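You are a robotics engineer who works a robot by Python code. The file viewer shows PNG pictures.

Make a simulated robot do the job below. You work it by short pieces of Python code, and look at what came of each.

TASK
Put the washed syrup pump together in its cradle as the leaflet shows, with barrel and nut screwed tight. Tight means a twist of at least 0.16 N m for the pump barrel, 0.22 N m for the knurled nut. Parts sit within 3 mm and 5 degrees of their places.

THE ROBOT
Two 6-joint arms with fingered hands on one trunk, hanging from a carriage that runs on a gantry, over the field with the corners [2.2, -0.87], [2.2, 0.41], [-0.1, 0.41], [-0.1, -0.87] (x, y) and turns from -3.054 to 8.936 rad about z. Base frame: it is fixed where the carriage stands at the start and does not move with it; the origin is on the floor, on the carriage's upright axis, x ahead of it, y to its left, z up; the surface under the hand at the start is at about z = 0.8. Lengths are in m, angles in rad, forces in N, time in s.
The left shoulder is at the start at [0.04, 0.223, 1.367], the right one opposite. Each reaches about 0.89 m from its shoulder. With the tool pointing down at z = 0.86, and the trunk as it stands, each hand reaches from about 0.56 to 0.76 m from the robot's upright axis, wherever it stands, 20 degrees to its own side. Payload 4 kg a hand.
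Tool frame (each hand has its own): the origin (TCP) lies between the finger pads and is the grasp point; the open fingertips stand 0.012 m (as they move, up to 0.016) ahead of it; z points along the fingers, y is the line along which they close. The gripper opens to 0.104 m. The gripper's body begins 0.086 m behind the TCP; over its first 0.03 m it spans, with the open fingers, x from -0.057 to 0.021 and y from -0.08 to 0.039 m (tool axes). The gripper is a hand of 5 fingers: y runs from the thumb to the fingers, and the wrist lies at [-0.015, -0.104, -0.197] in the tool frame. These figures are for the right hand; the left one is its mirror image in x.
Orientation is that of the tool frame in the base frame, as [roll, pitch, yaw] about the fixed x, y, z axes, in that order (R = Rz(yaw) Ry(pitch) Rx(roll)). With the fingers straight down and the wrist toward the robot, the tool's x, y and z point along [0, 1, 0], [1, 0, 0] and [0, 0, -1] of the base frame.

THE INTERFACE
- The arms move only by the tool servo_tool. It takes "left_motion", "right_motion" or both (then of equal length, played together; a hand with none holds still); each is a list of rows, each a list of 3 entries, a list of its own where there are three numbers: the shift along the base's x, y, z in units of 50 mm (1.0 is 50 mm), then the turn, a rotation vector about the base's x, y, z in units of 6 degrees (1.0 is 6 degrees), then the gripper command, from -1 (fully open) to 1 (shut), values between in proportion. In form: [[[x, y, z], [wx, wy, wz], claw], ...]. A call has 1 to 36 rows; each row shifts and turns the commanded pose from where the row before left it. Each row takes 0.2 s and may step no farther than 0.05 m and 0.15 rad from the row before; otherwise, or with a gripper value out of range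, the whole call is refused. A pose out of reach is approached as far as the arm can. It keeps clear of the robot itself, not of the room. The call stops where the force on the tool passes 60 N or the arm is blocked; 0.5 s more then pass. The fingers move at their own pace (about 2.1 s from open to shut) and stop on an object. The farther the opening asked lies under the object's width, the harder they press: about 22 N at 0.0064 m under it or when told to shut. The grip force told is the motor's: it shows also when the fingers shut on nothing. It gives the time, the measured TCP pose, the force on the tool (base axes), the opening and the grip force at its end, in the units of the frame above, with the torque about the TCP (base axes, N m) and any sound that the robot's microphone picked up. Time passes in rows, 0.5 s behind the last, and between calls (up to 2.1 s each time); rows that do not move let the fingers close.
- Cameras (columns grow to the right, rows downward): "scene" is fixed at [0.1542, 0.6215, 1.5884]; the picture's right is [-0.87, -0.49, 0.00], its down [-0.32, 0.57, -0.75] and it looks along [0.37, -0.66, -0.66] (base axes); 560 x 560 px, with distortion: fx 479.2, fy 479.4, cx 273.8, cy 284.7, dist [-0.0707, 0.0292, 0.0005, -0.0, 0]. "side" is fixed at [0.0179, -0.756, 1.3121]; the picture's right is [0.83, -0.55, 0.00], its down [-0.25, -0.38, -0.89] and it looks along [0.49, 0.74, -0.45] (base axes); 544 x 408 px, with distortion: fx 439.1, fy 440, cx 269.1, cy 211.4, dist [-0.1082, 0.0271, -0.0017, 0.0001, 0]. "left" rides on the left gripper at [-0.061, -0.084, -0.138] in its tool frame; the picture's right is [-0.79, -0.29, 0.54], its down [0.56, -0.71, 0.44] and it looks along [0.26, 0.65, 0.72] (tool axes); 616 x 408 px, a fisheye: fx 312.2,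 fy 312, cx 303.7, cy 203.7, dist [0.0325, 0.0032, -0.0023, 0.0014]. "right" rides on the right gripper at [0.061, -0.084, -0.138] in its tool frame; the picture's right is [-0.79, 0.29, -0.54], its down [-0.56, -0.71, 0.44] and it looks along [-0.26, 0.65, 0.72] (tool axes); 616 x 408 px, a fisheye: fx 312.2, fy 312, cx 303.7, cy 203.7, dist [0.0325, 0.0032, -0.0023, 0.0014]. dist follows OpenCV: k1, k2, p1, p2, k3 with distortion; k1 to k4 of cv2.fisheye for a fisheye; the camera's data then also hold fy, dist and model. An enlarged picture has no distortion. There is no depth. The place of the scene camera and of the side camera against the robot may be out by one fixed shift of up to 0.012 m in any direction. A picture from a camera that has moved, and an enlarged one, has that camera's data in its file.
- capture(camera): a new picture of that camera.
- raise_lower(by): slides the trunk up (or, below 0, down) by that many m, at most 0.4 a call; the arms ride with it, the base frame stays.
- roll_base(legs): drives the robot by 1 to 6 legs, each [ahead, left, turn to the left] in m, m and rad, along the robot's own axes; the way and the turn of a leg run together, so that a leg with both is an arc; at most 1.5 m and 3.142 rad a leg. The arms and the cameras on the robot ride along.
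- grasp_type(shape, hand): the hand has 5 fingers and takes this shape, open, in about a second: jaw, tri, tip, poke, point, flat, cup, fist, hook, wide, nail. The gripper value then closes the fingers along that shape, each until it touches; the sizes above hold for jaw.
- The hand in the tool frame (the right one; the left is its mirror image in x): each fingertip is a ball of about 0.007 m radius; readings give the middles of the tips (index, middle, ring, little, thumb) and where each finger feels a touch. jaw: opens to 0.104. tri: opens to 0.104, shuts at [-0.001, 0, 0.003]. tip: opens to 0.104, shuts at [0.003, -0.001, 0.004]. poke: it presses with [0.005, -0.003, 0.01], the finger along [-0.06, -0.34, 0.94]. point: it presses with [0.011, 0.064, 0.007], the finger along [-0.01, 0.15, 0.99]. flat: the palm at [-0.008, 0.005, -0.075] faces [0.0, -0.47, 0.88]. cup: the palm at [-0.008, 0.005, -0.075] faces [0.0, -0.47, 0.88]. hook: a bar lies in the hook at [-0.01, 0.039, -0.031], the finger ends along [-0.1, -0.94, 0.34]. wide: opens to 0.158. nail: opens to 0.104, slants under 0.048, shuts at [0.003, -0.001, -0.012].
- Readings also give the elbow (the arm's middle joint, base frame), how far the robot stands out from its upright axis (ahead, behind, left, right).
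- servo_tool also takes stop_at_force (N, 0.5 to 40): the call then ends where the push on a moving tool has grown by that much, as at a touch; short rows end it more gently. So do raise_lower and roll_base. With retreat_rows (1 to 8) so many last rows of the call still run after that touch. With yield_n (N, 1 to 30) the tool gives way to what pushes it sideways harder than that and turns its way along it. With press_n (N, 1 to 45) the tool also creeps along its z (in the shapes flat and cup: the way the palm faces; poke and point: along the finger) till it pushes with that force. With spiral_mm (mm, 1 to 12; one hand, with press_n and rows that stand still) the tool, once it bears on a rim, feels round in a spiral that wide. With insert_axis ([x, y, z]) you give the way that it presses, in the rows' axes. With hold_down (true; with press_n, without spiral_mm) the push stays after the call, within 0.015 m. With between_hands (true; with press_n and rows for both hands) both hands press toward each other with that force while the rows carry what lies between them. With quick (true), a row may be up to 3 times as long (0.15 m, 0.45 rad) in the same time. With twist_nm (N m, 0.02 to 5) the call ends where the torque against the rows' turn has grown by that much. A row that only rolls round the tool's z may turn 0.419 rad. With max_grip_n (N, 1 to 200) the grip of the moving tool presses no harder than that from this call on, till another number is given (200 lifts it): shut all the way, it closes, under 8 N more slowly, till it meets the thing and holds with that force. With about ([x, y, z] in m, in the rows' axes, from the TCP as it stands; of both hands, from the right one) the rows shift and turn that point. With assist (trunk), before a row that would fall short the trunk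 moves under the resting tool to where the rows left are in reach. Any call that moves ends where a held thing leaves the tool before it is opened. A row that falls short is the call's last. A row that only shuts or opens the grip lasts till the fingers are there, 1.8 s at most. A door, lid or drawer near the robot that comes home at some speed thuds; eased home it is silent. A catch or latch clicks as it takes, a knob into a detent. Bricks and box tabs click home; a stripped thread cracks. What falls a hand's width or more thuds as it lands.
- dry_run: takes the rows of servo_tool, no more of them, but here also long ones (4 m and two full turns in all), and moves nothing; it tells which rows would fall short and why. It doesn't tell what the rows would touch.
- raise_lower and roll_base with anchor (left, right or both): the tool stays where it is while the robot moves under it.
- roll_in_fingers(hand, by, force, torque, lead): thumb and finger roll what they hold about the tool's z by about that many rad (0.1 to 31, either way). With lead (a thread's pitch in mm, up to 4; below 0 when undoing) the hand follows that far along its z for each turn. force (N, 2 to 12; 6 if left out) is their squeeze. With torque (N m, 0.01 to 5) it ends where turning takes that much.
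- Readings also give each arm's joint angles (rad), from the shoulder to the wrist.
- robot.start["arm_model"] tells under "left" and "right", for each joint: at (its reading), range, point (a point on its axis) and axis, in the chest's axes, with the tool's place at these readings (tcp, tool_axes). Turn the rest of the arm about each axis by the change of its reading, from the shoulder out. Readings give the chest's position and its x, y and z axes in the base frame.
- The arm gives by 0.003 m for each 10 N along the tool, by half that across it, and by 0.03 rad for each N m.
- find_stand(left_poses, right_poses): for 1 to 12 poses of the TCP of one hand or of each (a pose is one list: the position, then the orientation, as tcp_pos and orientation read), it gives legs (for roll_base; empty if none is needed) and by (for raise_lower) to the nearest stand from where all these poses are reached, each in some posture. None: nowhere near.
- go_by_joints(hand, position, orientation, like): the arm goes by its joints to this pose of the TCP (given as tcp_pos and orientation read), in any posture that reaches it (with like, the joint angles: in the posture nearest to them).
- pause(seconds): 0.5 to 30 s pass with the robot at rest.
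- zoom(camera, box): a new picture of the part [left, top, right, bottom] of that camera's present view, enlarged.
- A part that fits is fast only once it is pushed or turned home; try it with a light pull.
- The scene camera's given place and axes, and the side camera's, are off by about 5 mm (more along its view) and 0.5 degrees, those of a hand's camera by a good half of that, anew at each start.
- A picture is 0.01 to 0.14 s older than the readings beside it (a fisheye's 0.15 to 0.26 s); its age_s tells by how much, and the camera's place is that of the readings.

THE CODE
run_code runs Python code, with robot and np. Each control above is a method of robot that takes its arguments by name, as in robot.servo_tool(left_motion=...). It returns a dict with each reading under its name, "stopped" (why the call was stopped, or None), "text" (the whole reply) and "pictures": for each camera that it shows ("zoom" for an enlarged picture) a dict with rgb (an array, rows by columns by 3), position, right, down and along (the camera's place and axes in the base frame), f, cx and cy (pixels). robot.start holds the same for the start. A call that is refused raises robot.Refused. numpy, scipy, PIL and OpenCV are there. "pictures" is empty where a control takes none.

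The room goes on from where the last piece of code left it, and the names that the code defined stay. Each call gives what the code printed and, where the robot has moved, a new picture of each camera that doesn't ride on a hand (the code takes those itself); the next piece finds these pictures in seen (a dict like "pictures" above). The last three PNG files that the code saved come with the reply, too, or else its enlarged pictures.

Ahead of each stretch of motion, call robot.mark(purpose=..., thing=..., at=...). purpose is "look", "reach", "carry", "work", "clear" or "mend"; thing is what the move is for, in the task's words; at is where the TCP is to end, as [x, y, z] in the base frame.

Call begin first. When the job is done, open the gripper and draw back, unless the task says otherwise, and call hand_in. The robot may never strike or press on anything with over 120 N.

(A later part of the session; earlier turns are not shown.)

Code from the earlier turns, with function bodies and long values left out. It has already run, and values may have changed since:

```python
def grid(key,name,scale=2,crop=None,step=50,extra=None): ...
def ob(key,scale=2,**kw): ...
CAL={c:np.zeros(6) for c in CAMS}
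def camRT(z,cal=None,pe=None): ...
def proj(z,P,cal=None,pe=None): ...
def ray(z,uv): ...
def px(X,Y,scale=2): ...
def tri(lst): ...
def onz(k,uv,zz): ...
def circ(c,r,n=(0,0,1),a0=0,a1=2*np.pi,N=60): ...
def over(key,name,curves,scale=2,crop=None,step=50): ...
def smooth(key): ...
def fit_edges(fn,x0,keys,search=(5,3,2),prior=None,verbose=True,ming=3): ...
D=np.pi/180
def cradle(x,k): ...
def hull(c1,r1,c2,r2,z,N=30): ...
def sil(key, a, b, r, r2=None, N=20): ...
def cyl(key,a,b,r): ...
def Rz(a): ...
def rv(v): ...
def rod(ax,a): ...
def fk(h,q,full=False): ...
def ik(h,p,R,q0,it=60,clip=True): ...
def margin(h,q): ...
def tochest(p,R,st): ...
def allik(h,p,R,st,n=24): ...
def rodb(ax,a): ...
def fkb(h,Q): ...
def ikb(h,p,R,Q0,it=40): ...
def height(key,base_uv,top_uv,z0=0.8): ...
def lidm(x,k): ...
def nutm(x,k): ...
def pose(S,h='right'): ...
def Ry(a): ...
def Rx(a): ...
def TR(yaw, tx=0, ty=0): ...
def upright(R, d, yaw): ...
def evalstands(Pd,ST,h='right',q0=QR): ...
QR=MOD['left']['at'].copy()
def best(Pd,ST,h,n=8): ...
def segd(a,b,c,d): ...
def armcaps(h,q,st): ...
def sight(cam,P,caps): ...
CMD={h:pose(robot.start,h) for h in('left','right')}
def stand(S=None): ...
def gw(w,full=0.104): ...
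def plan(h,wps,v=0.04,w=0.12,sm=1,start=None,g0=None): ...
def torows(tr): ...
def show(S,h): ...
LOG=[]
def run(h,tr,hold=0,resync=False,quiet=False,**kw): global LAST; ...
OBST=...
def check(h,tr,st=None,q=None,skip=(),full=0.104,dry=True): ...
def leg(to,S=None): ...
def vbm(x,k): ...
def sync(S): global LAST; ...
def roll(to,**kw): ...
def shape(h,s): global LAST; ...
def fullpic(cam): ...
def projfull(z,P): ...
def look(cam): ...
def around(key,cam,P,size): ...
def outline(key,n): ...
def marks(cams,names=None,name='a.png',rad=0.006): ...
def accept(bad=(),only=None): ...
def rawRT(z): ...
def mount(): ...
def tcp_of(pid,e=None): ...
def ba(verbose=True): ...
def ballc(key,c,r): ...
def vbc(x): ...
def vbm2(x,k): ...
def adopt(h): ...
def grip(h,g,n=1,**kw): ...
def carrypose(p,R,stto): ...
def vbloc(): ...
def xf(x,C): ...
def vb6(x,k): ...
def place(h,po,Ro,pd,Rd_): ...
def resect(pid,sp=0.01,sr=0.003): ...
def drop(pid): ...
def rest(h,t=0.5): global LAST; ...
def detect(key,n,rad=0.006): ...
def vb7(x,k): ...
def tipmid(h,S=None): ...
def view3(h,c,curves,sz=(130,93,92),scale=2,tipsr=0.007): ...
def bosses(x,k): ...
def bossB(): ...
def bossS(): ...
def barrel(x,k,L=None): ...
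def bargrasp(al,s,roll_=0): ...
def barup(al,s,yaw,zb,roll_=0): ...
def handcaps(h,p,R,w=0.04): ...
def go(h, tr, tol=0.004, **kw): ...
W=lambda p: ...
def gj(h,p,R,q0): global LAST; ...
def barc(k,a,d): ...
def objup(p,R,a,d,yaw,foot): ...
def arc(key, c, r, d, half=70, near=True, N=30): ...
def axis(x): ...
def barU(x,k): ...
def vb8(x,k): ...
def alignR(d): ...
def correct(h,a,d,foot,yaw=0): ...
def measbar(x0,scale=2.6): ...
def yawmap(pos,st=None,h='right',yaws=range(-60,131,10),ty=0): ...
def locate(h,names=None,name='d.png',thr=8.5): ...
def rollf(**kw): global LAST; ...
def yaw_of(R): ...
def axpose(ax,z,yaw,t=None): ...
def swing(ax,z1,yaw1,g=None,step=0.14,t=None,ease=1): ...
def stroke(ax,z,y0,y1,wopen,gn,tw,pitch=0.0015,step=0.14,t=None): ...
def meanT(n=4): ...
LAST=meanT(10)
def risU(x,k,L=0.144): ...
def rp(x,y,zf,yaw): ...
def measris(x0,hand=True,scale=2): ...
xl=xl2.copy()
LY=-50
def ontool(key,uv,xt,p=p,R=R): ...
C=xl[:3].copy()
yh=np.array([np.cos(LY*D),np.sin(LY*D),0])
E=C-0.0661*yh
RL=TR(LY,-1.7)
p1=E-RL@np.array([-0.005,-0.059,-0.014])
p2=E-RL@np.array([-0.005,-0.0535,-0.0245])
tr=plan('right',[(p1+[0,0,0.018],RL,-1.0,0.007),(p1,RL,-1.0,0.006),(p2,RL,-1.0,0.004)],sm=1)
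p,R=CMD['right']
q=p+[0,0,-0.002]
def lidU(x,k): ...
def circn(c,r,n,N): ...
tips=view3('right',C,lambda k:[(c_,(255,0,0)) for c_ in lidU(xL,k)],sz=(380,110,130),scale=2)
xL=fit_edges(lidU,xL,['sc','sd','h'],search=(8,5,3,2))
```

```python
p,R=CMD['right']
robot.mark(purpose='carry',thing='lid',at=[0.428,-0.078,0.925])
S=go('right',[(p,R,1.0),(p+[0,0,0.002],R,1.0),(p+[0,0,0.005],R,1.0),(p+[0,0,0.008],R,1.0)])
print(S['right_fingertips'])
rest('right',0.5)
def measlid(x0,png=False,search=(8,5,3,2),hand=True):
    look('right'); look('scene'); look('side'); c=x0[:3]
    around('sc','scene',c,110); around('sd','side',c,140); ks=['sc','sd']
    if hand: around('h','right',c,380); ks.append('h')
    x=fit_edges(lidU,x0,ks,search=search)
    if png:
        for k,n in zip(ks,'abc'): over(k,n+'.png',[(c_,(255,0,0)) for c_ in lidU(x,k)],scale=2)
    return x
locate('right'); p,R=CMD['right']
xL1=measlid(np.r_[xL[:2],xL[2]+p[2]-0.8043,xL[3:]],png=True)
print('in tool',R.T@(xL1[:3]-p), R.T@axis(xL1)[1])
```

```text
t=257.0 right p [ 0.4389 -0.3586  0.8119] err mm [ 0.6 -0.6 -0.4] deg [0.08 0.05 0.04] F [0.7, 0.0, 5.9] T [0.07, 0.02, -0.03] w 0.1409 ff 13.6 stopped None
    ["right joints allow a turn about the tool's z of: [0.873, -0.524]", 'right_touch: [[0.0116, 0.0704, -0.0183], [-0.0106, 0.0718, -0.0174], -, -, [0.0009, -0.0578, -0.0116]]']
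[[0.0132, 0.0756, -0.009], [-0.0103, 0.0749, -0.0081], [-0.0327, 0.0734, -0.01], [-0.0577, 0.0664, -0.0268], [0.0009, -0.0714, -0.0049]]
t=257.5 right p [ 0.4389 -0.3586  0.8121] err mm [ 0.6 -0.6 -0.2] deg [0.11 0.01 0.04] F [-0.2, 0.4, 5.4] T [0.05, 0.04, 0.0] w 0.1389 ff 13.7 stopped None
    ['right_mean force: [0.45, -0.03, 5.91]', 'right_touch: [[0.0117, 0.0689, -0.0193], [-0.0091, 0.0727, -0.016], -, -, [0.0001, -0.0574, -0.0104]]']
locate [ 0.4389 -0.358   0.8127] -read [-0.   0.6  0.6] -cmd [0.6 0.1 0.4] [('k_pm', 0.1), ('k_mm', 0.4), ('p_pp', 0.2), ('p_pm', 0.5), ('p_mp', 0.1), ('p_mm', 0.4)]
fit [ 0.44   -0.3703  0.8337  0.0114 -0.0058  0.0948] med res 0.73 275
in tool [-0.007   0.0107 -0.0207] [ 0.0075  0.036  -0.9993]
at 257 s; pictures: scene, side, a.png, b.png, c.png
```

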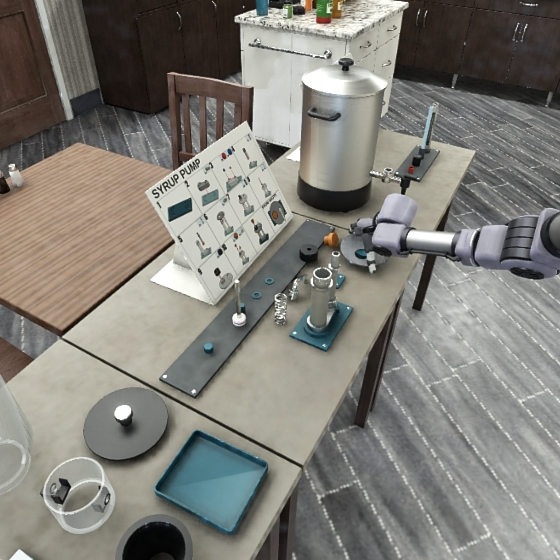

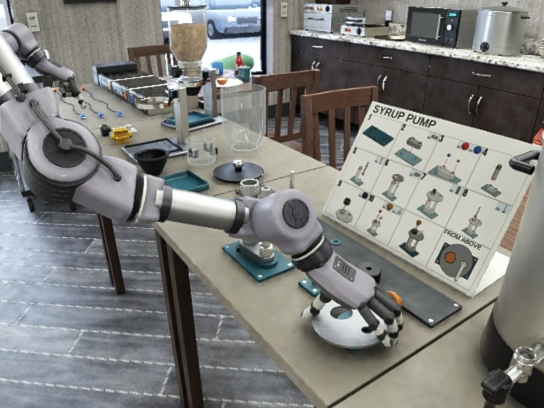

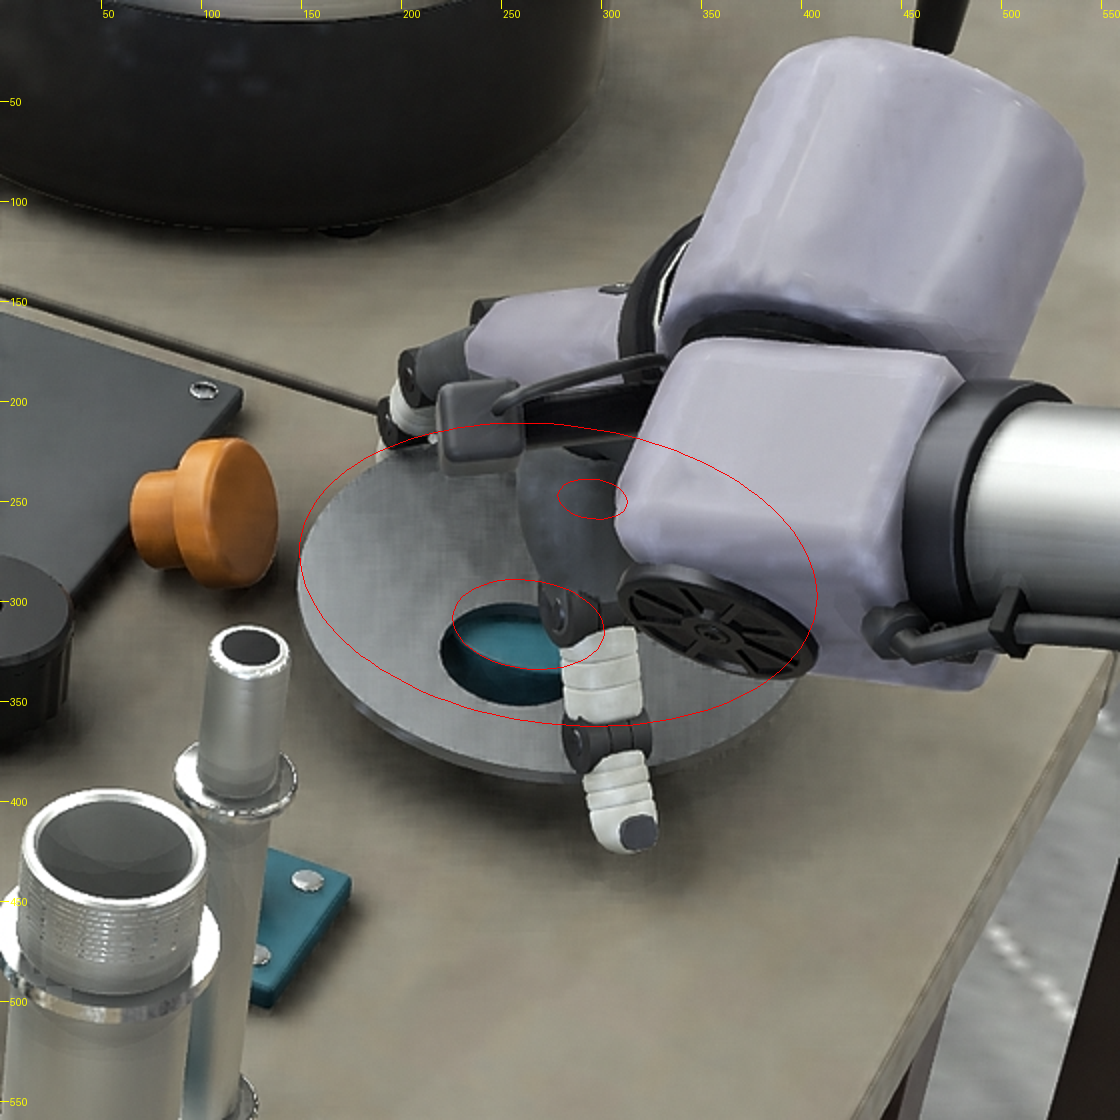

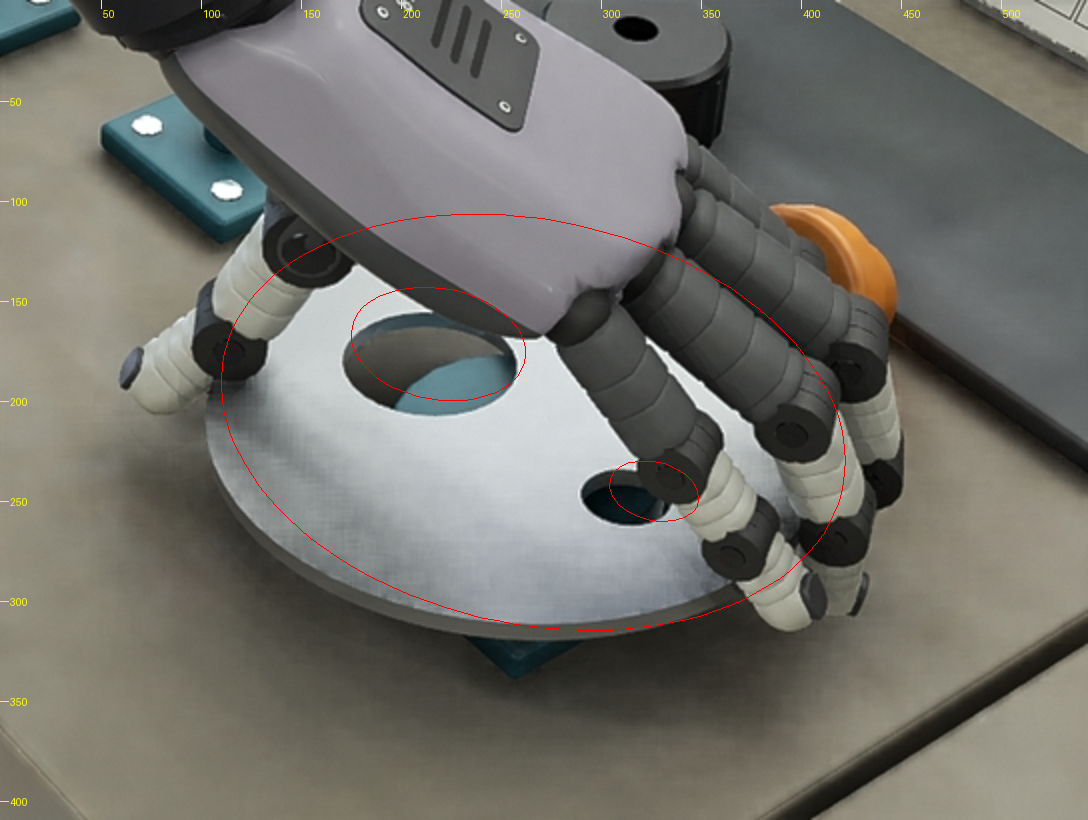

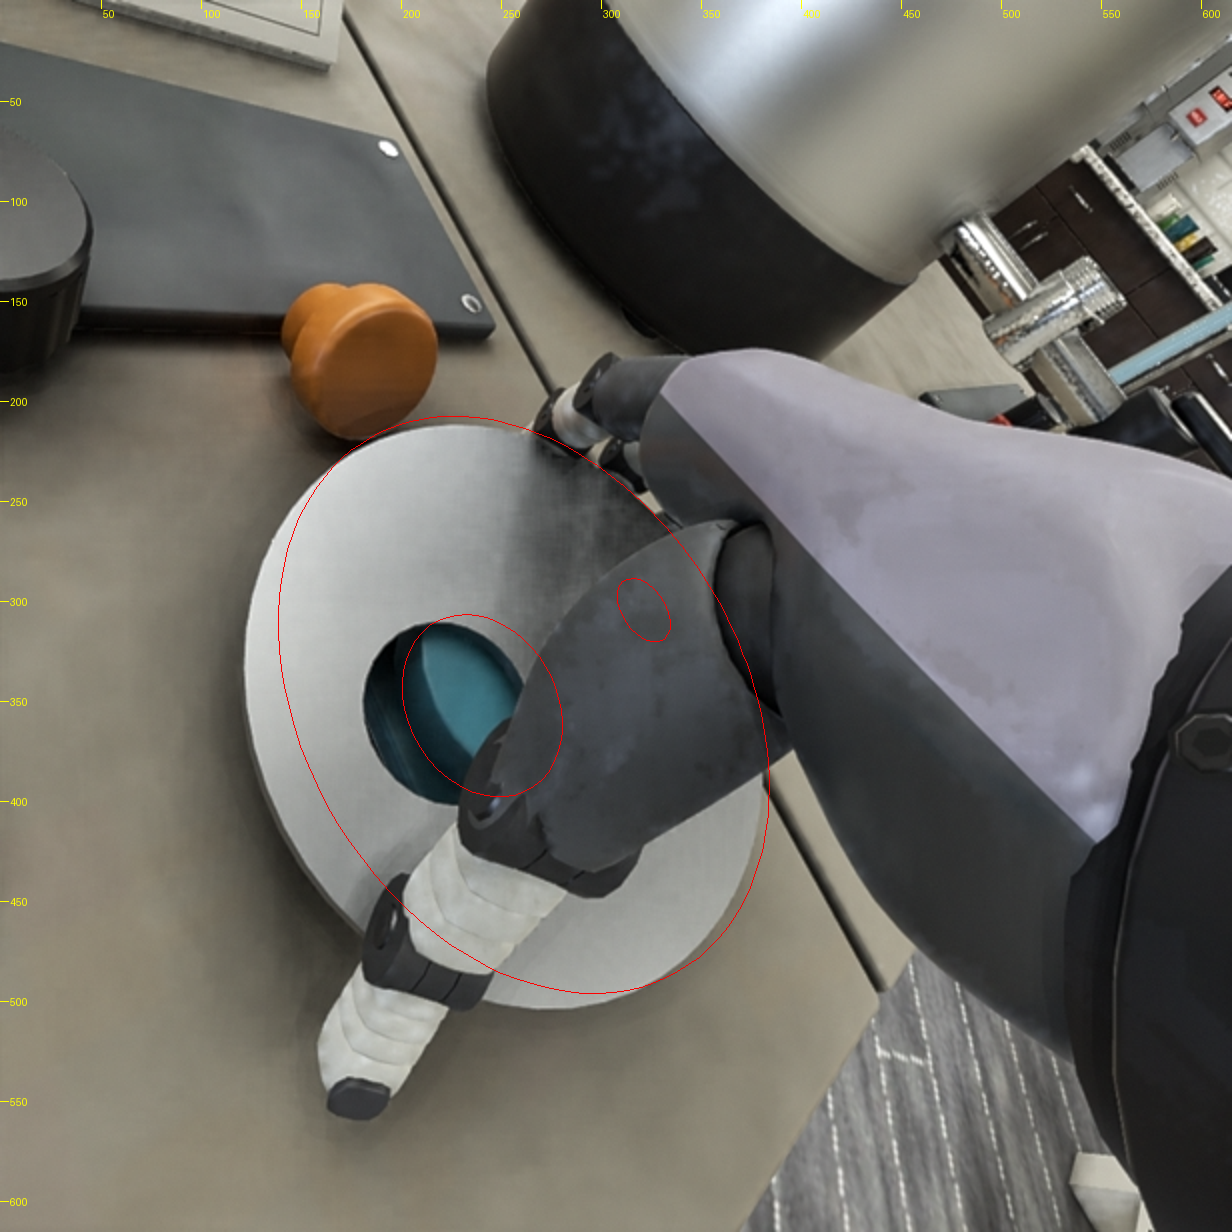

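```python
p,R=CMD['right']
robot.mark(purpose='mend',thing='lid',at=list(p+[0,0,-0.007]))
z=np.array([0,0,1.])
S=go('right',[(p,R,1.0),(p-0.003*z,R,1.0),(p-0.006*z,R,1.0),(p-0.007*z,R,gw(0.146,0.158)),(p-0.007*z,R,-1.0)],stop_at_force=14)
if S['stopped']: S=grip('right',-1.0)
rest('right'); print(LAST['right_fingertips'],LAST.get('right_touch'))
locate('right')
xL=measlid(np.r_[0.439,-0.368,0.8264,0,0,0],png=True,search=(14,8,5,3,2))
```

```text
t=259.9 right p [ 0.4361 -0.3583  0.8038] err mm [-2.8 -0.3 -1.9] deg [-0.11  0.09  0.05] F [-0.3, 0.3, 0.1] T [-0.02, -0.01, -0.01] w 0.1548 ff 0.1 stopped None
    ["right joints allow a turn about the tool's z of: [0.873, -0.524]"]
t=260.4 right p [ 0.4361 -0.3583  0.8038] err mm [-2.8 -0.3 -1.9] deg [-0.11  0.09  0.05] F [0.3, -0.8, -0.6] T [-0.01, 0.02, -0.04] w 0.1549 ff 0.1 stopped None
    ['right_mean force: [-0.2, 0.0, 0.38]']
[[0.0139, 0.0848, -0.017], [-0.0097, 0.0869, -0.016], [-0.034, 0.0845, -0.019], [-0.0597, 0.078, -0.0397], [0.0001, -0.0839, -0.014]] None
locate [ 0.4374 -0.3579  0.8033] -read [ 1.3  0.4 -0.5] -cmd [-1.5  0.1 -2.4] [('k_pm', 0.3), ('k_mm', 0.6), ('p_pm', 0.3), ('p_mp', 0.3), ('p_mm', 0.4)]
fit [ 0.4412 -0.372   0.8266 -0.      0.0024 -0.0227] med res 0.29 429
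at 260 s; pictures: scene, side, a.png, b.png, c.png
```

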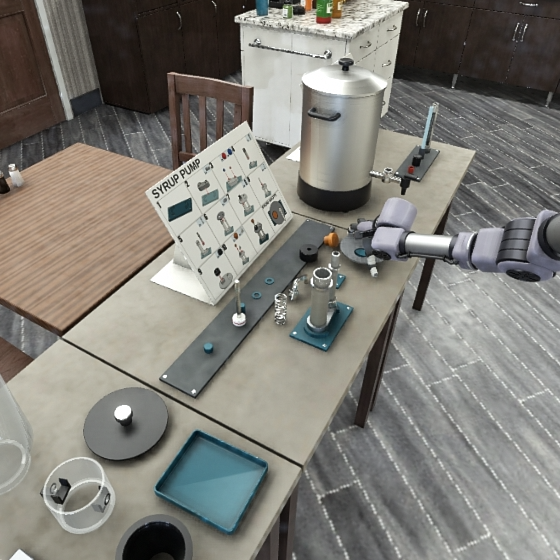

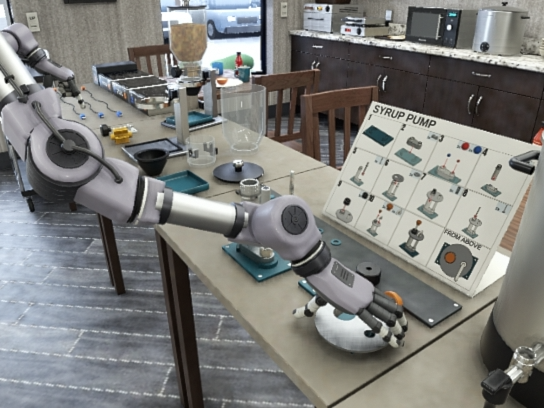

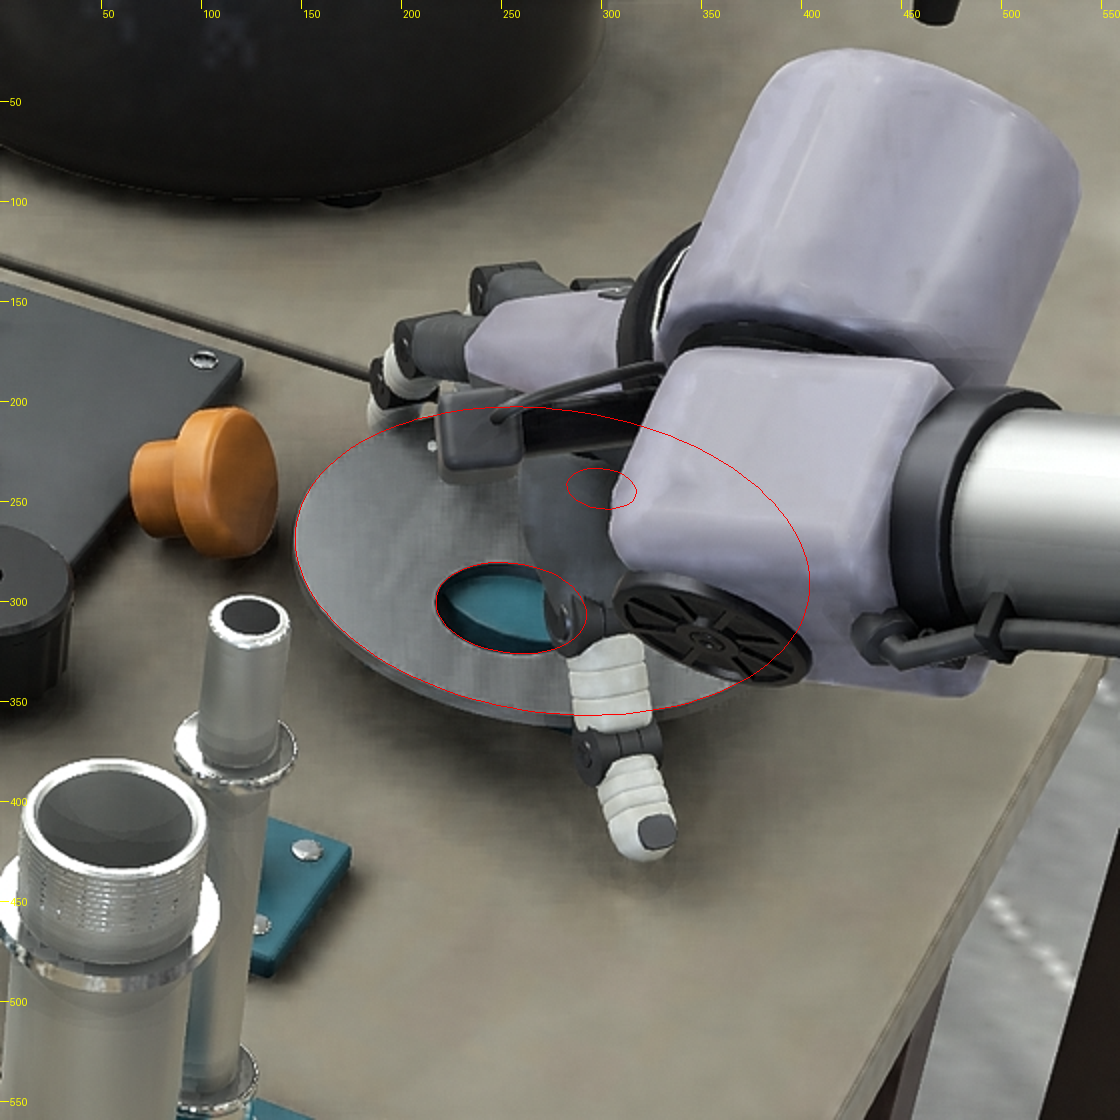

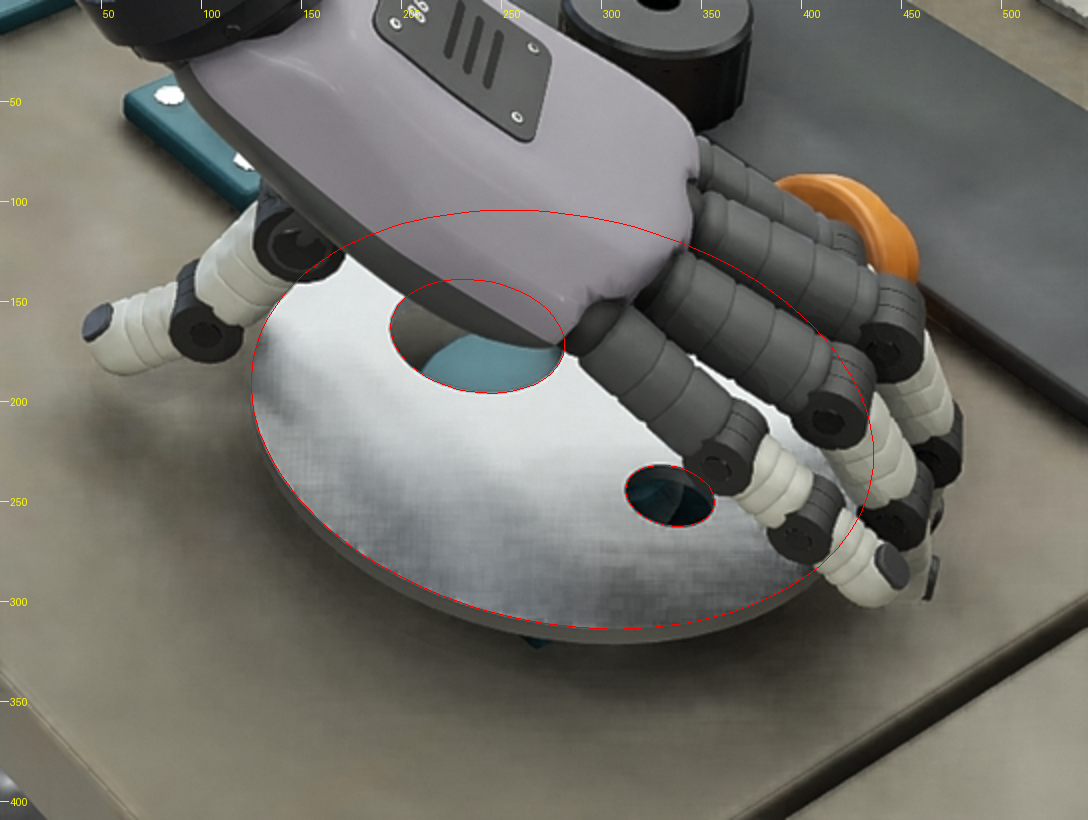

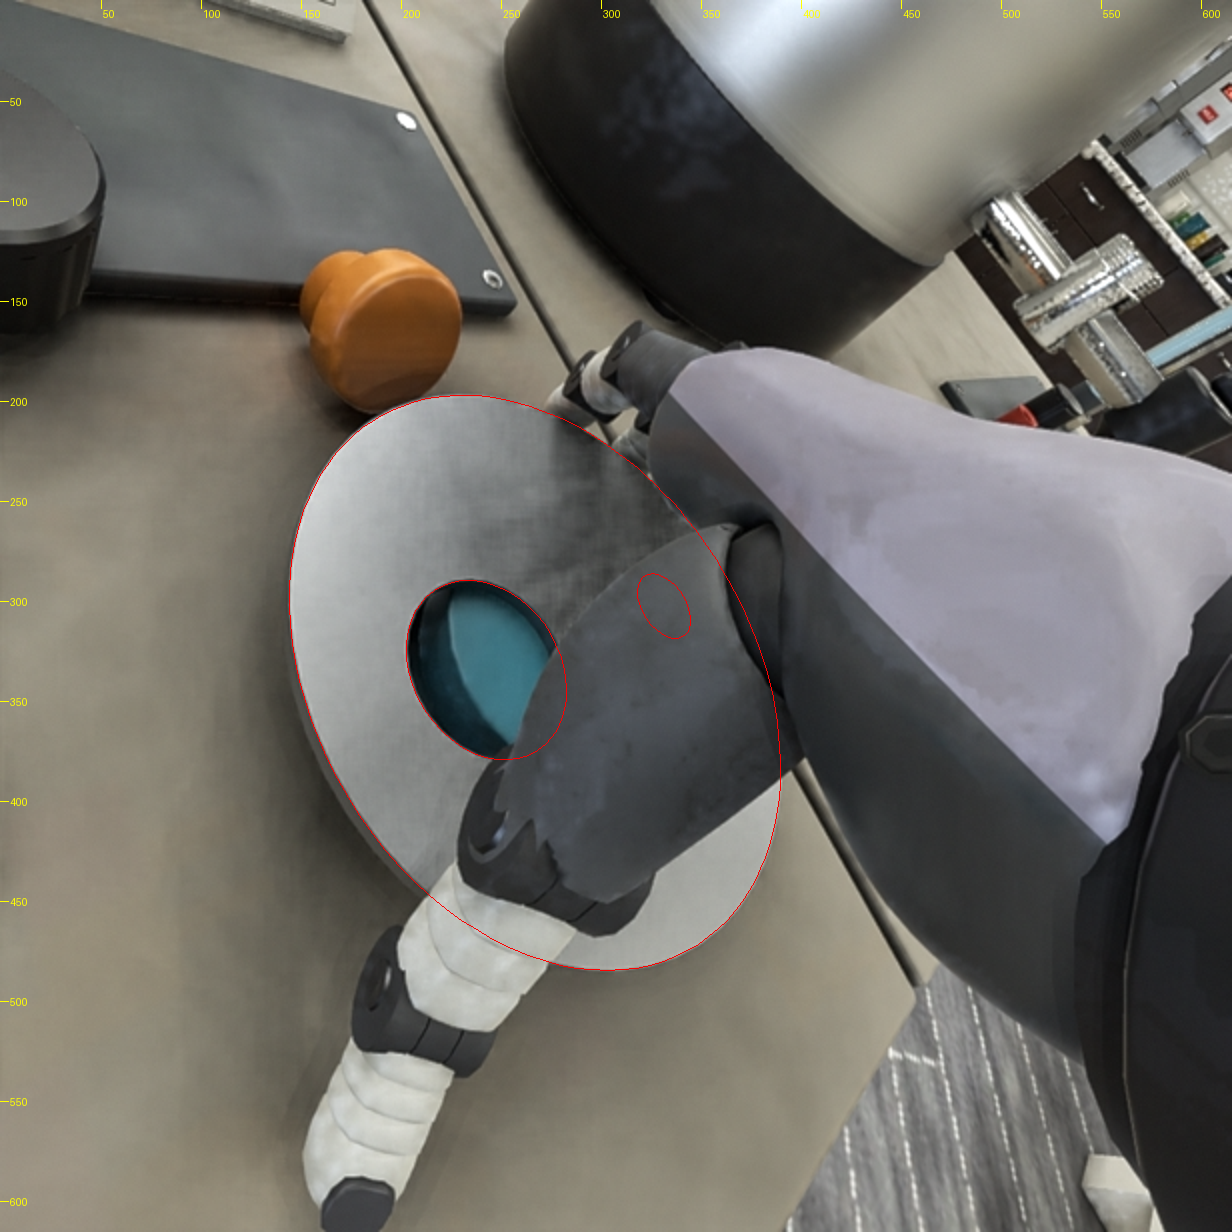

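```python
for S in LOG:
    for h in ('left','right'):
        if S.get(h+'_finger_force',0)>3 or (h=='right' and 150<S['clock']<245):
            print(S['clock'],h,np.round(S[h+'_tcp_pos'],3),S[h+'_force'],S.get(h+'_mean force'),S[h+'_torque'],S[h+'_width'],S[h+'_finger_force'],S[h+'_shape'])
print(CAL.keys())
```

```text
10.3 left [0.456 0.174 0.816] [-0.6, -1.3, -0.2] [0.2, -0.59, 0.08] [0.0, 0.01, 0.01] 0.0345 21.5 tri
12.9 left [0.365 0.136 0.876] [0.0, -0.5, -4.2] None [0.04, -0.02, 0.0] 0.0337 21.9 tri
14.5 left [ 0.434 -0.076  0.875] [0.2, -0.6, -3.8] None [0.05, -0.04, -0.01] 0.0337 21.9 tri
15.8 left [ 0.432 -0.082  0.839] [0.4, -0.3, -4.1] None [0.02, 0.0, -0.01] 0.0333 22.5 tri
16.3 left [ 0.432 -0.082  0.839] [-0.3, -0.5, -4.3] [-0.3, 0.23, -4.17] [0.0, 0.01, 0.01] 0.0333 21.8 tri
18.1 left [ 0.432 -0.081  0.824] [-1.1, 0.2, -2.0] None [0.02, 0.07, -0.03] 0.0333 21.7 tri
31.5 left [ 0.402 -0.105  0.821] [-0.1, -0.9, 1.0] [0.18, -0.22, 0.57] [-0.03, 0.01, 0.02] 0.0063 4.8 tip
33.4 left [ 0.402 -0.107  0.858] [1.0, 0.1, 0.5] None [0.01, 0.0, -0.01] 0.0064 5.3 tip
33.9 left [ 0.402 -0.107  0.858] [0.1, -1.5, 0.1] [-0.04, 0.03, -0.37] [0.0, 0.05, -0.02] 0.0064 5.1 tip
35.3 left [ 0.436 -0.126  0.857] [0.0, -0.1, -0.1] None [0.0, -0.05, 0.01] 0.0059 4.4 tip
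36.1 left [ 0.437 -0.126  0.854] [-0.8, -0.3, 0.0] None [0.01, 0.03, 0.0] 0.0059 5.0 tip
46.1 left [0.647 0.138 0.819] [0.4, 0.1, 1.6] [0.31, 0.2, 1.56] [-0.01, 0.03, -0.02] 0.0114 4.0 tip
51.4 left [ 0.437 -0.063  0.858] [-1.0, 0.6, 0.4] None [-0.01, 0.03, -0.02] 0.0114 3.5 tip
52.4 left [ 0.437 -0.062  0.854] [0.1, 0.1, -0.7] None [-0.02, 0.01, -0.01] 0.0124 3.7 tip
71.2 right [0.526 0.059 0.825] [0.6, -0.2, -0.1] [0.33, 0.05, 0.06] [-0.03, 0.03, 0.01] 0.028 22.3 tri
76.1 right [ 0.431 -0.064  0.935] [0.0, 0.1, -2.5] None [0.02, 0.0, -0.03] 0.0273 22.0 tri
76.6 right [ 0.43  -0.064  0.934] [0.7, -0.1, -3.0] [-0.18, 0.08, -3.27] [0.0, 0.0, -0.02] 0.0273 22.4 tri
78.0 right [ 0.428 -0.066  0.922] [0.1, -0.5, -2.2] None [-0.01, 0.02, -0.02] 0.0274 21.9 tri
78.5 right [ 0.428 -0.066  0.922] [0.0, 0.3, -3.6] [0.14, 0.2, -3.1] [0.01, -0.03, -0.03] 0.0274 22.0 tri
79.0 right [ 0.428 -0.066  0.922] [-0.8, 0.2, -3.2] [0.02, 0.17, -2.89] [0.0, 0.0, 0.02] 0.0274 22.2 tri
80.6 right [ 0.427 -0.064  0.91 ] [-1.6, -0.2, -0.7] None [-0.03, -0.01, -0.01] 0.0274 21.7 tri
81.2 right [ 0.427 -0.064  0.91 ] [-0.1, 0.2, -1.0] [-0.48, 0.26, -0.67] [-0.04, -0.01, -0.02] 0.0274 22.1 tri
183.4 right [ 0.432 -0.065  0.964] [0.1, -1.1, 0.0] [-0.03, 0.02, -0.12] [-0.02, -0.01, -0.02] 0.0402 0.0 tip
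188.1 right [ 0.434 -0.064  0.963] [-0.3, 0.1, -0.8] None [0.06, 0.0, 0.0] 0.0453 0.1 tip
189.6 right [ 0.434 -0.064  0.963] [-0.5, 0.1, 1.0] [-0.11, 0.33, 0.23] [0.0, -0.01, -0.02] 0.0301 10.2 tip
194.6 right [ 0.428 -0.067  0.964] [0.4, 0.8, -0.4] None [0.0, -0.02, 0.07] 0.0288 9.6 tip
196.7 right [ 0.428 -0.066  0.963] [-0.5, -0.3, 0.2] [0.34, 0.04, -0.67] [0.02, 0.01, 0.01] 0.0474 0.0 tip
201.2 right [ 0.434 -0.064  0.962] [0.2, 0.1, -0.6] None [0.02, 0.01, 0.02] 0.0474 0.1 tip
202.7 right [ 0.435 -0.063  0.963] [0.3, 2.3, -0.4] [0.06, 0.91, 0.06] [0.06, -0.04, -0.06] 0.029 10.5 tip
208.4 right [ 0.428 -0.065  0.964] [0.8, -1.1, -0.2] None [-0.05, -0.02, 0.01] 0.0285 9.8 tip
209.8 right [ 0.428 -0.065  0.964] [0.7, -0.1, 0.7] [0.39, -0.54, -0.45] [-0.01, 0.03, 0.01] 0.0472 0.0 tip
214.3 right [ 0.434 -0.064  0.962] [-0.3, -0.2, 0.1] None [0.03, -0.05, -0.01] 0.0471 0.0 tip
215.8 right [ 0.434 -0.064  0.961] [-0.1, 1.3, 0.4] [-0.13, 0.87, 0.04] [0.01, 0.01, -0.04] 0.0296 11.9 tip
218.8 right [ 0.434 -0.065  0.963] [0.1, 0.8, 0.2] None [0.03, -0.01, 0.19] 0.0293 12.1 tip
227.1 right [ 0.434 -0.065  0.963] [0.0, 0.4, 0.4] [0.18, 0.06, 0.04] [-0.01, 0.0, 0.03] 0.0476 0.1 tip
230.5 right [0.6   0.107 0.974] [0.4, 0.6, -0.4] None [-0.03, 0.0, -0.02] 0.0318 0.0 tip
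231.0 right [0.599 0.107 0.974] [0.3, -0.4, -0.1] [0.08, 0.56, -0.19] [0.01, -0.02, 0.02] 0.0318 0.1 tip
232.3 right [0.6   0.107 0.945] [0.1, 1.0, -1.2] None [0.02, 0.01, 0.01] 0.0318 0.0 tip
233.8 right [0.6   0.107 0.945] [1.3, 0.3, 0.7] [0.18, -0.26, 0.12] [0.05, -0.06, 0.0] 0.0075 21.6 tip
234.5 right [0.6   0.107 0.945] [-0.3, 0.6, 0.2] [0.45, 0.31, 0.12] [0.01, -0.02, 0.01] 0.0072 13.3 tip
235.0 right [0.6   0.107 0.945] [0.7, 0.1, 0.1] [0.29, -0.06, 0.09] [-0.01, -0.04, -0.02] 0.0074 11.8 tip
239.1 right [ 0.431 -0.129  0.991] [0.0, -0.2, -1.8] None [0.02, 0.01, 0.01] 0.008 11.7 tip
239.6 right [ 0.431 -0.13   0.991] [0.6, 0.2, -1.0] [-0.03, -0.65, -1.36] [-0.04, 0.01, 0.0] 0.008 12.7 tip
241.7 right [ 0.43  -0.13   0.968] [0.4, 0.2, 0.7] None [0.01, -0.01, -0.01] 0.0077 11.5 tip
243.3 right [ 0.431 -0.129  0.968] [-1.3, -0.2, 1.4] None [-0.01, -0.02, 0.01] 0.0078 12.3 tip
244.9 right [ 0.431 -0.13   0.967] [-0.7, -0.3, 0.0] [-0.53, 0.07, 0.77] [0.05, 0.01, -0.03] 0.0352 0.0 tip
255.4 right [ 0.438 -0.358  0.803] [0.3, -0.7, 2.4] [0.35, -0.39, 1.11] [0.04, -0.02, -0.02] 0.1474 14.3 wide
255.9 right [ 0.438 -0.359  0.804] [-0.2, 1.2, 4.6] [0.04, 0.46, 4.51] [0.07, 0.0, 0.02] 0.1427 13.5 wide
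257.0 right [ 0.439 -0.359  0.812] [0.7, 0.0, 5.9] None [0.07, 0.02, -0.03] 0.1409 13.6 wide
257.5 right [ 0.439 -0.359  0.812] [-0.2, 0.4, 5.4] [0.45, -0.03, 5.91] [0.05, 0.04, 0.0] 0.1389 13.7 wide
dict_keys(['scene', 'side', 'right', 'left'])
at 260 s; pictures: none, as the robot has not moved
```

```python
print(robot.start['arm_model']['left']['range'])
def twoh(c,psi,th,d=0.068):
    # TCP poses of both hands for lid centre c (z = TCP height)
    u=np.array([-np.sin(psi*D),np.cos(psi*D),0])
    return {'left':(c+d*u,TR(psi,0,-th)),'right':(c-d*u,TR(psi,0,th))}
P=twoh(np.array([0.441,-0.372,0.815]),0,20); print(P['right'][1][:,2],P['left'][1][:,2])
ST=[(x,y,a*D,z) for x in (-0.1,-0.06) for y in np.arange(-0.45,0.25,0.05) for a in range(-50,41,10) for z in (1.30,1.365,1.42,1.46)]
CS={'pick':(0.441,-0.372,0.815),'lift':(0.441,-0.372,0.90),'mid':(0.436,-0.25,0.998),'over':(0.431,-0.0906,0.998),'set':(0.431,-0.0906,0.93)}
import time; t0=time.time(); RES={}
for psi in (-45,-30,-15,0,15,30):
    for th in (20,):
        sc=[]
        for h in ('left','right'):
            E=evalstands({k:twoh(np.array(c),psi,th)[h] for k,c in CS.items()},ST,h,QR)
            sc+= [np.minimum(E[k][0],E[k][1]*8) for k in CS]
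        sc=np.array(sc); RES[psi,th]=sc
        for i in np.argsort(-sc.min(0))[:3]: print(psi,th,np.round(ST[i],2),sc[:,i].round(2))
print(time.time()-t0)
```

```text
[[-1.15192, 2.96706], [-0.40143, 2.56563], [0.0, 0.0], [0.03491, 2.51327], [-2.86234, 2.86234], [-2.00713, 2.00713], [-3.00197, 3.00197]]
[ 0.      0.342  -0.9397] [ 0.     -0.342  -0.9397]
-45 20 [-0.1  -0.45 -0.87  1.3 ] [-1. -1. -1. -1. -1. -1. -1. -1. -1. -1.]
-45 20 [-0.1  -0.45 -0.87  1.36] [ 0.17 -1.   -1.   -1.   -1.   -1.   -1.   -1.   -1.   -1.  ]
-45 20 [-0.1  -0.45 -0.87  1.42] [ 0.31 -1.   -1.   -1.   -1.   -1.   -1.   -1.   -1.   -1.  ]
-30 20 [-0.1  -0.45 -0.87  1.3 ] [-1. -1. -1. -1. -1. -1. -1. -1. -1. -1.]
-30 20 [-0.1  -0.45 -0.87  1.36] [ 0.13 -1.   -1.   -1.   -1.   -1.   -1.   -1.   -1.   -1.  ]
-30 20 [-0.1  -0.45 -0.87  1.42] [ 0.17 -1.   -1.   -1.   -1.   -1.   -1.   -1.   -1.   -1.  ]
-15 20 [-0.1  -0.45 -0.87  1.3 ] [-1. -1. -1. -1. -1. -1. -1. -1. -1. -1.]
-15 20 [-0.1  -0.45 -0.87  1.36] [-1. -1. -1. -1. -1. -1. -1. -1. -1. -1.]
-15 20 [-0.1  -0.45 -0.87  1.42] [ 0.11 -1.   -1.   -1.   -1.   -1.   -1.   -1.   -1.   -1.  ]
0 20 [-0.1  -0.45 -0.87  1.3 ] [-1. -1. -1. -1. -1. -1. -1. -1. -1. -1.]
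0 20 [-0.1  -0.45 -0.87  1.36] [ 0.22 -1.   -1.   -1.   -1.   -1.   -1.   -1.   -1.   -1.  ]
0 20 [-0.1  -0.45 -0.87  1.42] [ 0.14  0.07 -1.   -1.   -1.   -1.   -1.   -1.   -1.   -1.  ]
15 20 [-0.1  -0.45 -0.87  1.3 ] [-1. -1. -1. -1. -1. -1. -1. -1. -1. -1.]
15 20 [-0.1  -0.45 -0.87  1.36] [ 0.26 -1.   -1.   -1.   -1.   -1.   -1.   -1.   -1.   -1.  ]
15 20 [-0.1  -0.45 -0.87  1.42] [ 0.4   0.16 -1.   -1.   -1.   -1.   -1.   -1.   -1.   -1.  ]
30 20 [-0.1  -0.45 -0.87  1.3 ] [ 0.19 -1.   -1.   -1.   -1.   -1.   -1.   -1.   -1.   -1.  ]
30 20 [-0.1  -0.45 -0.87  1.36] [ 0.34  0.12 -1.   -1.   -1.   -1.   -1.   -1.   -1.   -1.  ]
30 20 [-0.1  -0.45 -0.87  1.42] [ 0.45  0.28 -1.   -1.   -1.   -1.   -1.   -1.   -1.   -1.  ]
35.50168418884277
at 260 s; pictures: none, as the robot has not moved
```

```python
STa=np.array(ST)
for psi in (-45,-30,-15,0,15,30):
    sc=RES[psi,20]
    for nm,idx in (('pick',[0,5]),('over+set',[3,4,8,9]),('set',[4,9])):
        s=sc[idx].min(0); o=np.argsort(-s)[:3]
        print(psi,nm,[(tuple(np.round([STa[i,0],STa[i,1],STa[i,2]/D,STa[i,3]],2).tolist()),round(float(s[i]),2)) for i in o])
```

```text
-45 pick [((-0.06, 0.05, -40.0, 1.36), 0.15), ((-0.06, -0.05, -30.0, 1.42), 0.14), ((-0.1, -0.1, -20.0, 1.36), 0.13)]
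-45 over+set [((-0.1, 0.2, -20.0, 1.46), 0.04), ((-0.1, 0.2, -20.0, 1.42), 0.02), ((-0.1, 0.1, -10.0, 1.46), 0.0)]
-45 set [((-0.1, 0.2, -20.0, 1.46), 0.09), ((-0.1, 0.1, -10.0, 1.46), 0.07), ((-0.1, 0.2, -20.0, 1.42), 0.06)]
-30 pick [((-0.1, -0.05, -30.0, 1.42), 0.17), ((-0.1, 0.05, -40.0, 1.3), 0.16), ((-0.1, -0.15, -20.0, 1.42), 0.15)]
-30 over+set [((-0.1, 0.2, -30.0, 1.46), 0.06), ((-0.06, 0.2, -30.0, 1.46), 0.04), ((-0.1, 0.2, -30.0, 1.42), 0.03)]
-30 set [((-0.1, 0.2, -30.0, 1.46), 0.1), ((-0.06, 0.2, -30.0, 1.46), 0.09), ((-0.1, 0.15, -20.0, 1.46), 0.08)]
-15 pick [((-0.1, -0.2, -20.0, 1.46), 0.16), ((-0.1, -0.25, -10.0, 1.46), 0.14), ((-0.06, -0.2, -20.0, 1.46), 0.14)]
-15 over+set [((-0.1, 0.15, -30.0, 1.46), 0.03), ((-0.1, 0.2, -30.0, 1.46), 0.01), ((-0.1, 0.1, -20.0, 1.46), 0.01)]
-15 set [((-0.1, 0.15, -30.0, 1.46), 0.08), ((-0.1, 0.1, -20.0, 1.46), 0.07), ((-0.1, 0.2, -30.0, 1.46), 0.07)]
0 pick [((-0.1, -0.3, -10.0, 1.46), 0.15), ((-0.1, -0.45, 10.0, 1.46), 0.14), ((-0.06, -0.25, -20.0, 1.46), 0.13)]
0 over+set [((-0.1, -0.3, 30.0, 1.46), 0.02), ((-0.1, 0.1, -30.0, 1.46), 0.0), ((-0.06, 0.2, 30.0, 1.3), -1.0)]
0 set [((-0.1, -0.3, 30.0, 1.46), 0.08), ((-0.1, 0.05, -20.0, 1.46), 0.06), ((-0.1, -0.15, 10.0, 1.46), 0.05)]
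15 pick [((-0.1, -0.4, 0.0, 1.46), 0.14), ((-0.06, -0.35, -10.0, 1.46), 0.13), ((-0.1, -0.35, -10.0, 1.42), 0.11)]
15 over+set [((-0.1, -0.45, 40.0, 1.42), 0.07), ((-0.1, -0.35, 30.0, 1.46), 0.06), ((-0.06, -0.4, 40.0, 1.46), 0.04)]
15 set [((-0.1, -0.45, 40.0, 1.42), 0.11), ((-0.1, -0.35, 30.0, 1.46), 0.11), ((-0.06, -0.4, 40.0, 1.46), 0.08)]
30 pick [((-0.06, -0.45, 0.0, 1.46), 0.13), ((-0.1, -0.45, 0.0, 1.42), 0.12), ((-0.06, -0.45, 0.0, 1.42), 0.09)]
30 over+set [((-0.1, -0.4, 30.0, 1.46), 0.09), ((-0.1, -0.4, 30.0, 1.42), 0.07), ((-0.06, -0.45, 40.0, 1.46), 0.07)]
30 set [((-0.1, -0.4, 30.0, 1.46), 0.13), ((-0.06, -0.45, 40.0, 1.46), 0.11), ((-0.1, -0.4, 30.0, 1.42), 0.11)]
at 260 s; pictures: none, as the robot has not moved
```

```python
def relmap(h,fn,G,seeds=(QR,)):
    P=[fn(g) for g in G]; pc=np.array([a for a,b in P]); Rc=np.array([b for a,b in P]); bestS=np.full(len(G),-1.); bq=np.zeros((len(G),7))
    for q0 in seeds:
        Q,e,mg,sv=ikb(h,pc,Rc,np.tile(q0,(len(G),1)))
        s=np.where(e<3e-4,np.minimum(mg,sv*8),-1); u=s>bestS; bestS[u]=s[u]; bq[u]=Q[u]
    return bestS,bq
Xs=np.arange(0.52,0.86,0.04); Ys=np.arange(-0.3,0.31,0.05)
for th in (10,20):
  for Z in (-0.45,-0.6):
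    for psi in (0,):
        G=[(X,Y) for X in Xs for Y in Ys]
        s,q=relmap('right',lambda g:twoh(np.array([g[0],g[1],Z]),psi,th)['right'],G)
        print('th',th,'Z',Z,'psi',psi,' Y=',Ys.round(2))
        for X,row in zip(Xs,s.reshape(len(Xs),-1)): print('  X %.2f'%X,' '.join('%5.2f'%v for v in row))
        print(q[G.index((Xs[4],Ys[6]))].round(2))
```

```text
th 10 Z -0.45 psi 0  Y= [-0.3  -0.25 -0.2  -0.15 -0.1  -0.05 -0.    0.05  0.1   0.15  0.2   0.25  0.3 ]
  X 0.52  0.77  0.68  0.51  0.34  0.18  0.02 -1.00 -1.00 -1.00 -1.00 -1.00 -1.00 -1.00
  X 0.56  0.77  0.64  0.50  0.35  0.21  0.07 -1.00 -1.00 -1.00 -1.00 -1.00 -1.00 -1.00
  X 0.60  0.72  0.61  0.48  0.36  0.23  0.11  0.00 -1.00 -1.00 -1.00 -1.00 -1.00 -1.00
  X 0.64  0.68  0.58  0.47  0.36  0.25  0.15  0.05 -1.00 -1.00 -1.00 -1.00 -1.00 -1.00
  X 0.68  0.61  0.56  0.46  0.37  0.27  0.18  0.09  0.01 -1.00 -1.00 -1.00 -1.00 -1.00
  X 0.72  0.15  0.39  0.46  0.37  0.29  0.20  0.13  0.06 -1.00 -1.00 -1.00 -1.00 -1.00
  X 0.76 -1.00 -1.00 -1.00 -1.00 -1.00 -1.00 -1.00 -1.00 -1.00 -1.00 -1.00 -1.00 -1.00
  X 0.80 -1.00 -1.00 -1.00 -1.00 -1.00 -1.00 -1.00 -1.00 -1.00 -1.00 -1.00 -1.00 -1.00
  X 0.84 -1.00 -1.00 -1.00 -1.00 -1.00 -1.00 -1.00 -1.00 -1.00 -1.00 -1.00 -1.00 -1.00
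[ 0.64 -0.31  0.    0.96 -0.21 -0.96  0.22]
th 10 Z -0.6 psi 0  Y= [-0.3  -0.25 -0.2  -0.15 -0.1  -0.05 -0.    0.05  0.1   0.15  0.2   0.25  0.3 ]
  X 0.52  0.69  0.59  0.48  0.36  0.25  0.14  0.04 -1.00 -1.00 -1.00 -1.00 -1.00 -1.00
  X 0.56  0.63  0.57  0.47  0.37  0.26  0.17  0.08  0.00 -1.00 -1.00 -1.00 -1.00 -1.00
  X 0.60  0.46  0.55  0.46  0.37  0.28  0.19  0.11  0.04 -1.00 -1.00 -1.00 -1.00 -1.00
  X 0.64 -1.00  0.23  0.39  0.37  0.29  0.21  0.14 -1.00 -1.00 -1.00 -1.00 -1.00 -1.00
  X 0.68 -1.00 -1.00 -1.00 -1.00 -1.00 -1.00 -1.00 -1.00 -1.00 -1.00 -1.00 -1.00 -1.00
  X 0.72 -1.00 -1.00 -1.00 -1.00 -1.00 -1.00 -1.00 -1.00 -1.00 -1.00 -1.00 -1.00 -1.00
  X 0.76 -1.00 -1.00 -1.00 -1.00 -1.00 -1.00 -1.00 -1.00 -1.00 -1.00 -1.00 -1.00 -1.00
  X 0.80 -1.00 -1.00 -1.00 -1.00 -1.00 -1.00 -1.00 -1.00 -1.00 -1.00 -1.00 -1.00 -1.00
  X 0.84 -1.00 -1.00 -1.00 -1.00 -1.00 -1.00 -1.00 -1.00 -1.00 -1.00 -1.00 -1.00 -1.00
[0. 0. 0. 0. 0. 0. 0.]
th 20 Z -0.45 psi 0  Y= [-0.3  -0.25 -0.2  -0.15 -0.1  -0.05 -0.    0.05  0.1   0.15  0.2   0.25  0.3 ]
  X 0.52  0.81  0.74  0.63  0.46  0.29  0.13 -1.00 -1.00 -1.00 -1.00 -1.00 -1.00 -1.00
  X 0.56  0.85  0.73  0.60  0.45  0.30  0.16  0.03 -1.00 -1.00 -1.00 -1.00 -1.00 -1.00
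  X 0.60  0.80  0.69  0.57  0.44  0.32  0.19  0.08 -1.00 -1.00 -1.00 -1.00 -1.00 -1.00
  X 0.64  0.69  0.65  0.55  0.44  0.33  0.22  0.11  0.02 -1.00 -1.00 -1.00 -1.00 -1.00
  X 0.68  0.46  0.60  0.53  0.44  0.34  0.24  0.15  0.06 -1.00 -1.00 -1.00 -1.00 -1.00
  X 0.72 -1.00  0.19  0.39  0.43  0.35  0.26  0.18  0.10 -1.00 -1.00 -1.00 -1.00 -1.00
  X 0.76 -1.00 -1.00 -1.00 -1.00 -1.00 -1.00 -1.00 -1.00 -1.00 -1.00 -1.00 -1.00 -1.00
  X 0.80 -1.00 -1.00 -1.00 -1.00 -1.00 -1.00 -1.00 -1.00 -1.00 -1.00 -1.00 -1.00 -1.00
  X 0.84 -1.00 -1.00 -1.00 -1.00 -1.00 -1.00 -1.00 -1.00 -1.00 -1.00 -1.00 -1.00 -1.00
[ 0.63 -0.25  0.    1.02  0.03 -0.97  0.19]
th 20 Z -0.6 psi 0  Y= [-0.3  -0.25 -0.2  -0.15 -0.1  -0.05 -0.    0.05  0.1   0.15  0.2   0.25  0.3 ]
  X 0.52  0.59  0.66  0.56  0.44  0.33  0.22  0.11  0.02 -1.00 -1.00 -1.00 -1.00 -1.00
  X 0.56  0.50  0.59  0.54  0.44  0.34  0.24  0.14  0.05 -1.00 -1.00 -1.00 -1.00 -1.00
  X 0.60  0.24  0.43  0.53  0.44  0.34  0.25  0.16  0.09  0.02 -1.00 -1.00 -1.00 -1.00
  X 0.64 -1.00 -1.00  0.17  0.32  0.35  0.27  0.19 -1.00 -1.00 -1.00 -1.00 -1.00 -1.00
  X 0.68 -1.00 -1.00 -1.00 -1.00 -1.00 -1.00 -1.00 -1.00 -1.00 -1.00 -1.00 -1.00 -1.00
  X 0.72 -1.00 -1.00 -1.00 -1.00 -1.00 -1.00 -1.00 -1.00 -1.00 -1.00 -1.00 -1.00 -1.00
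  X 0.76 -1.00 -1.00 -1.00 -1.00 -1.00 -1.00 -1.00 -1.00 -1.00 -1.00 -1.00 -1.00 -1.00
  X 0.80 -1.00 -1.00 -1.00 -1.00 -1.00 -1.00 -1.00 -1.00 -1.00 -1.00 -1.00 -1.00 -1.00
  X 0.84 -1.00 -1.00 -1.00 -1.00 -1.00 -1.00 -1.00 -1.00 -1.00 -1.00 -1.00 -1.00 -1.00
[0. 0. 0. 0. 0. 0. 0.]
at 260 s; pictures: none, as the robot has not moved
```

```python
look('scene'); look('side'); look('right')
around('t_sc','scene',np.array([0.47,-0.63,0.92]),100); over('t_sc','a.png',[],scale=2)
around('t_sd','side',np.array([0.47,-0.61,0.92]),200); over('t_sd','b.png',[],scale=2)
around('t_h','right',np.array([0.47,-0.63,0.92]),200); over('t_h','c.png',[],scale=2)
print(OBST['urn'])
```

```text
([0.64, -0.625, 0.8], [0.64, -0.625, 1.15], 0.125)
at 260 s; pictures: a.png, b.png, c.png
```

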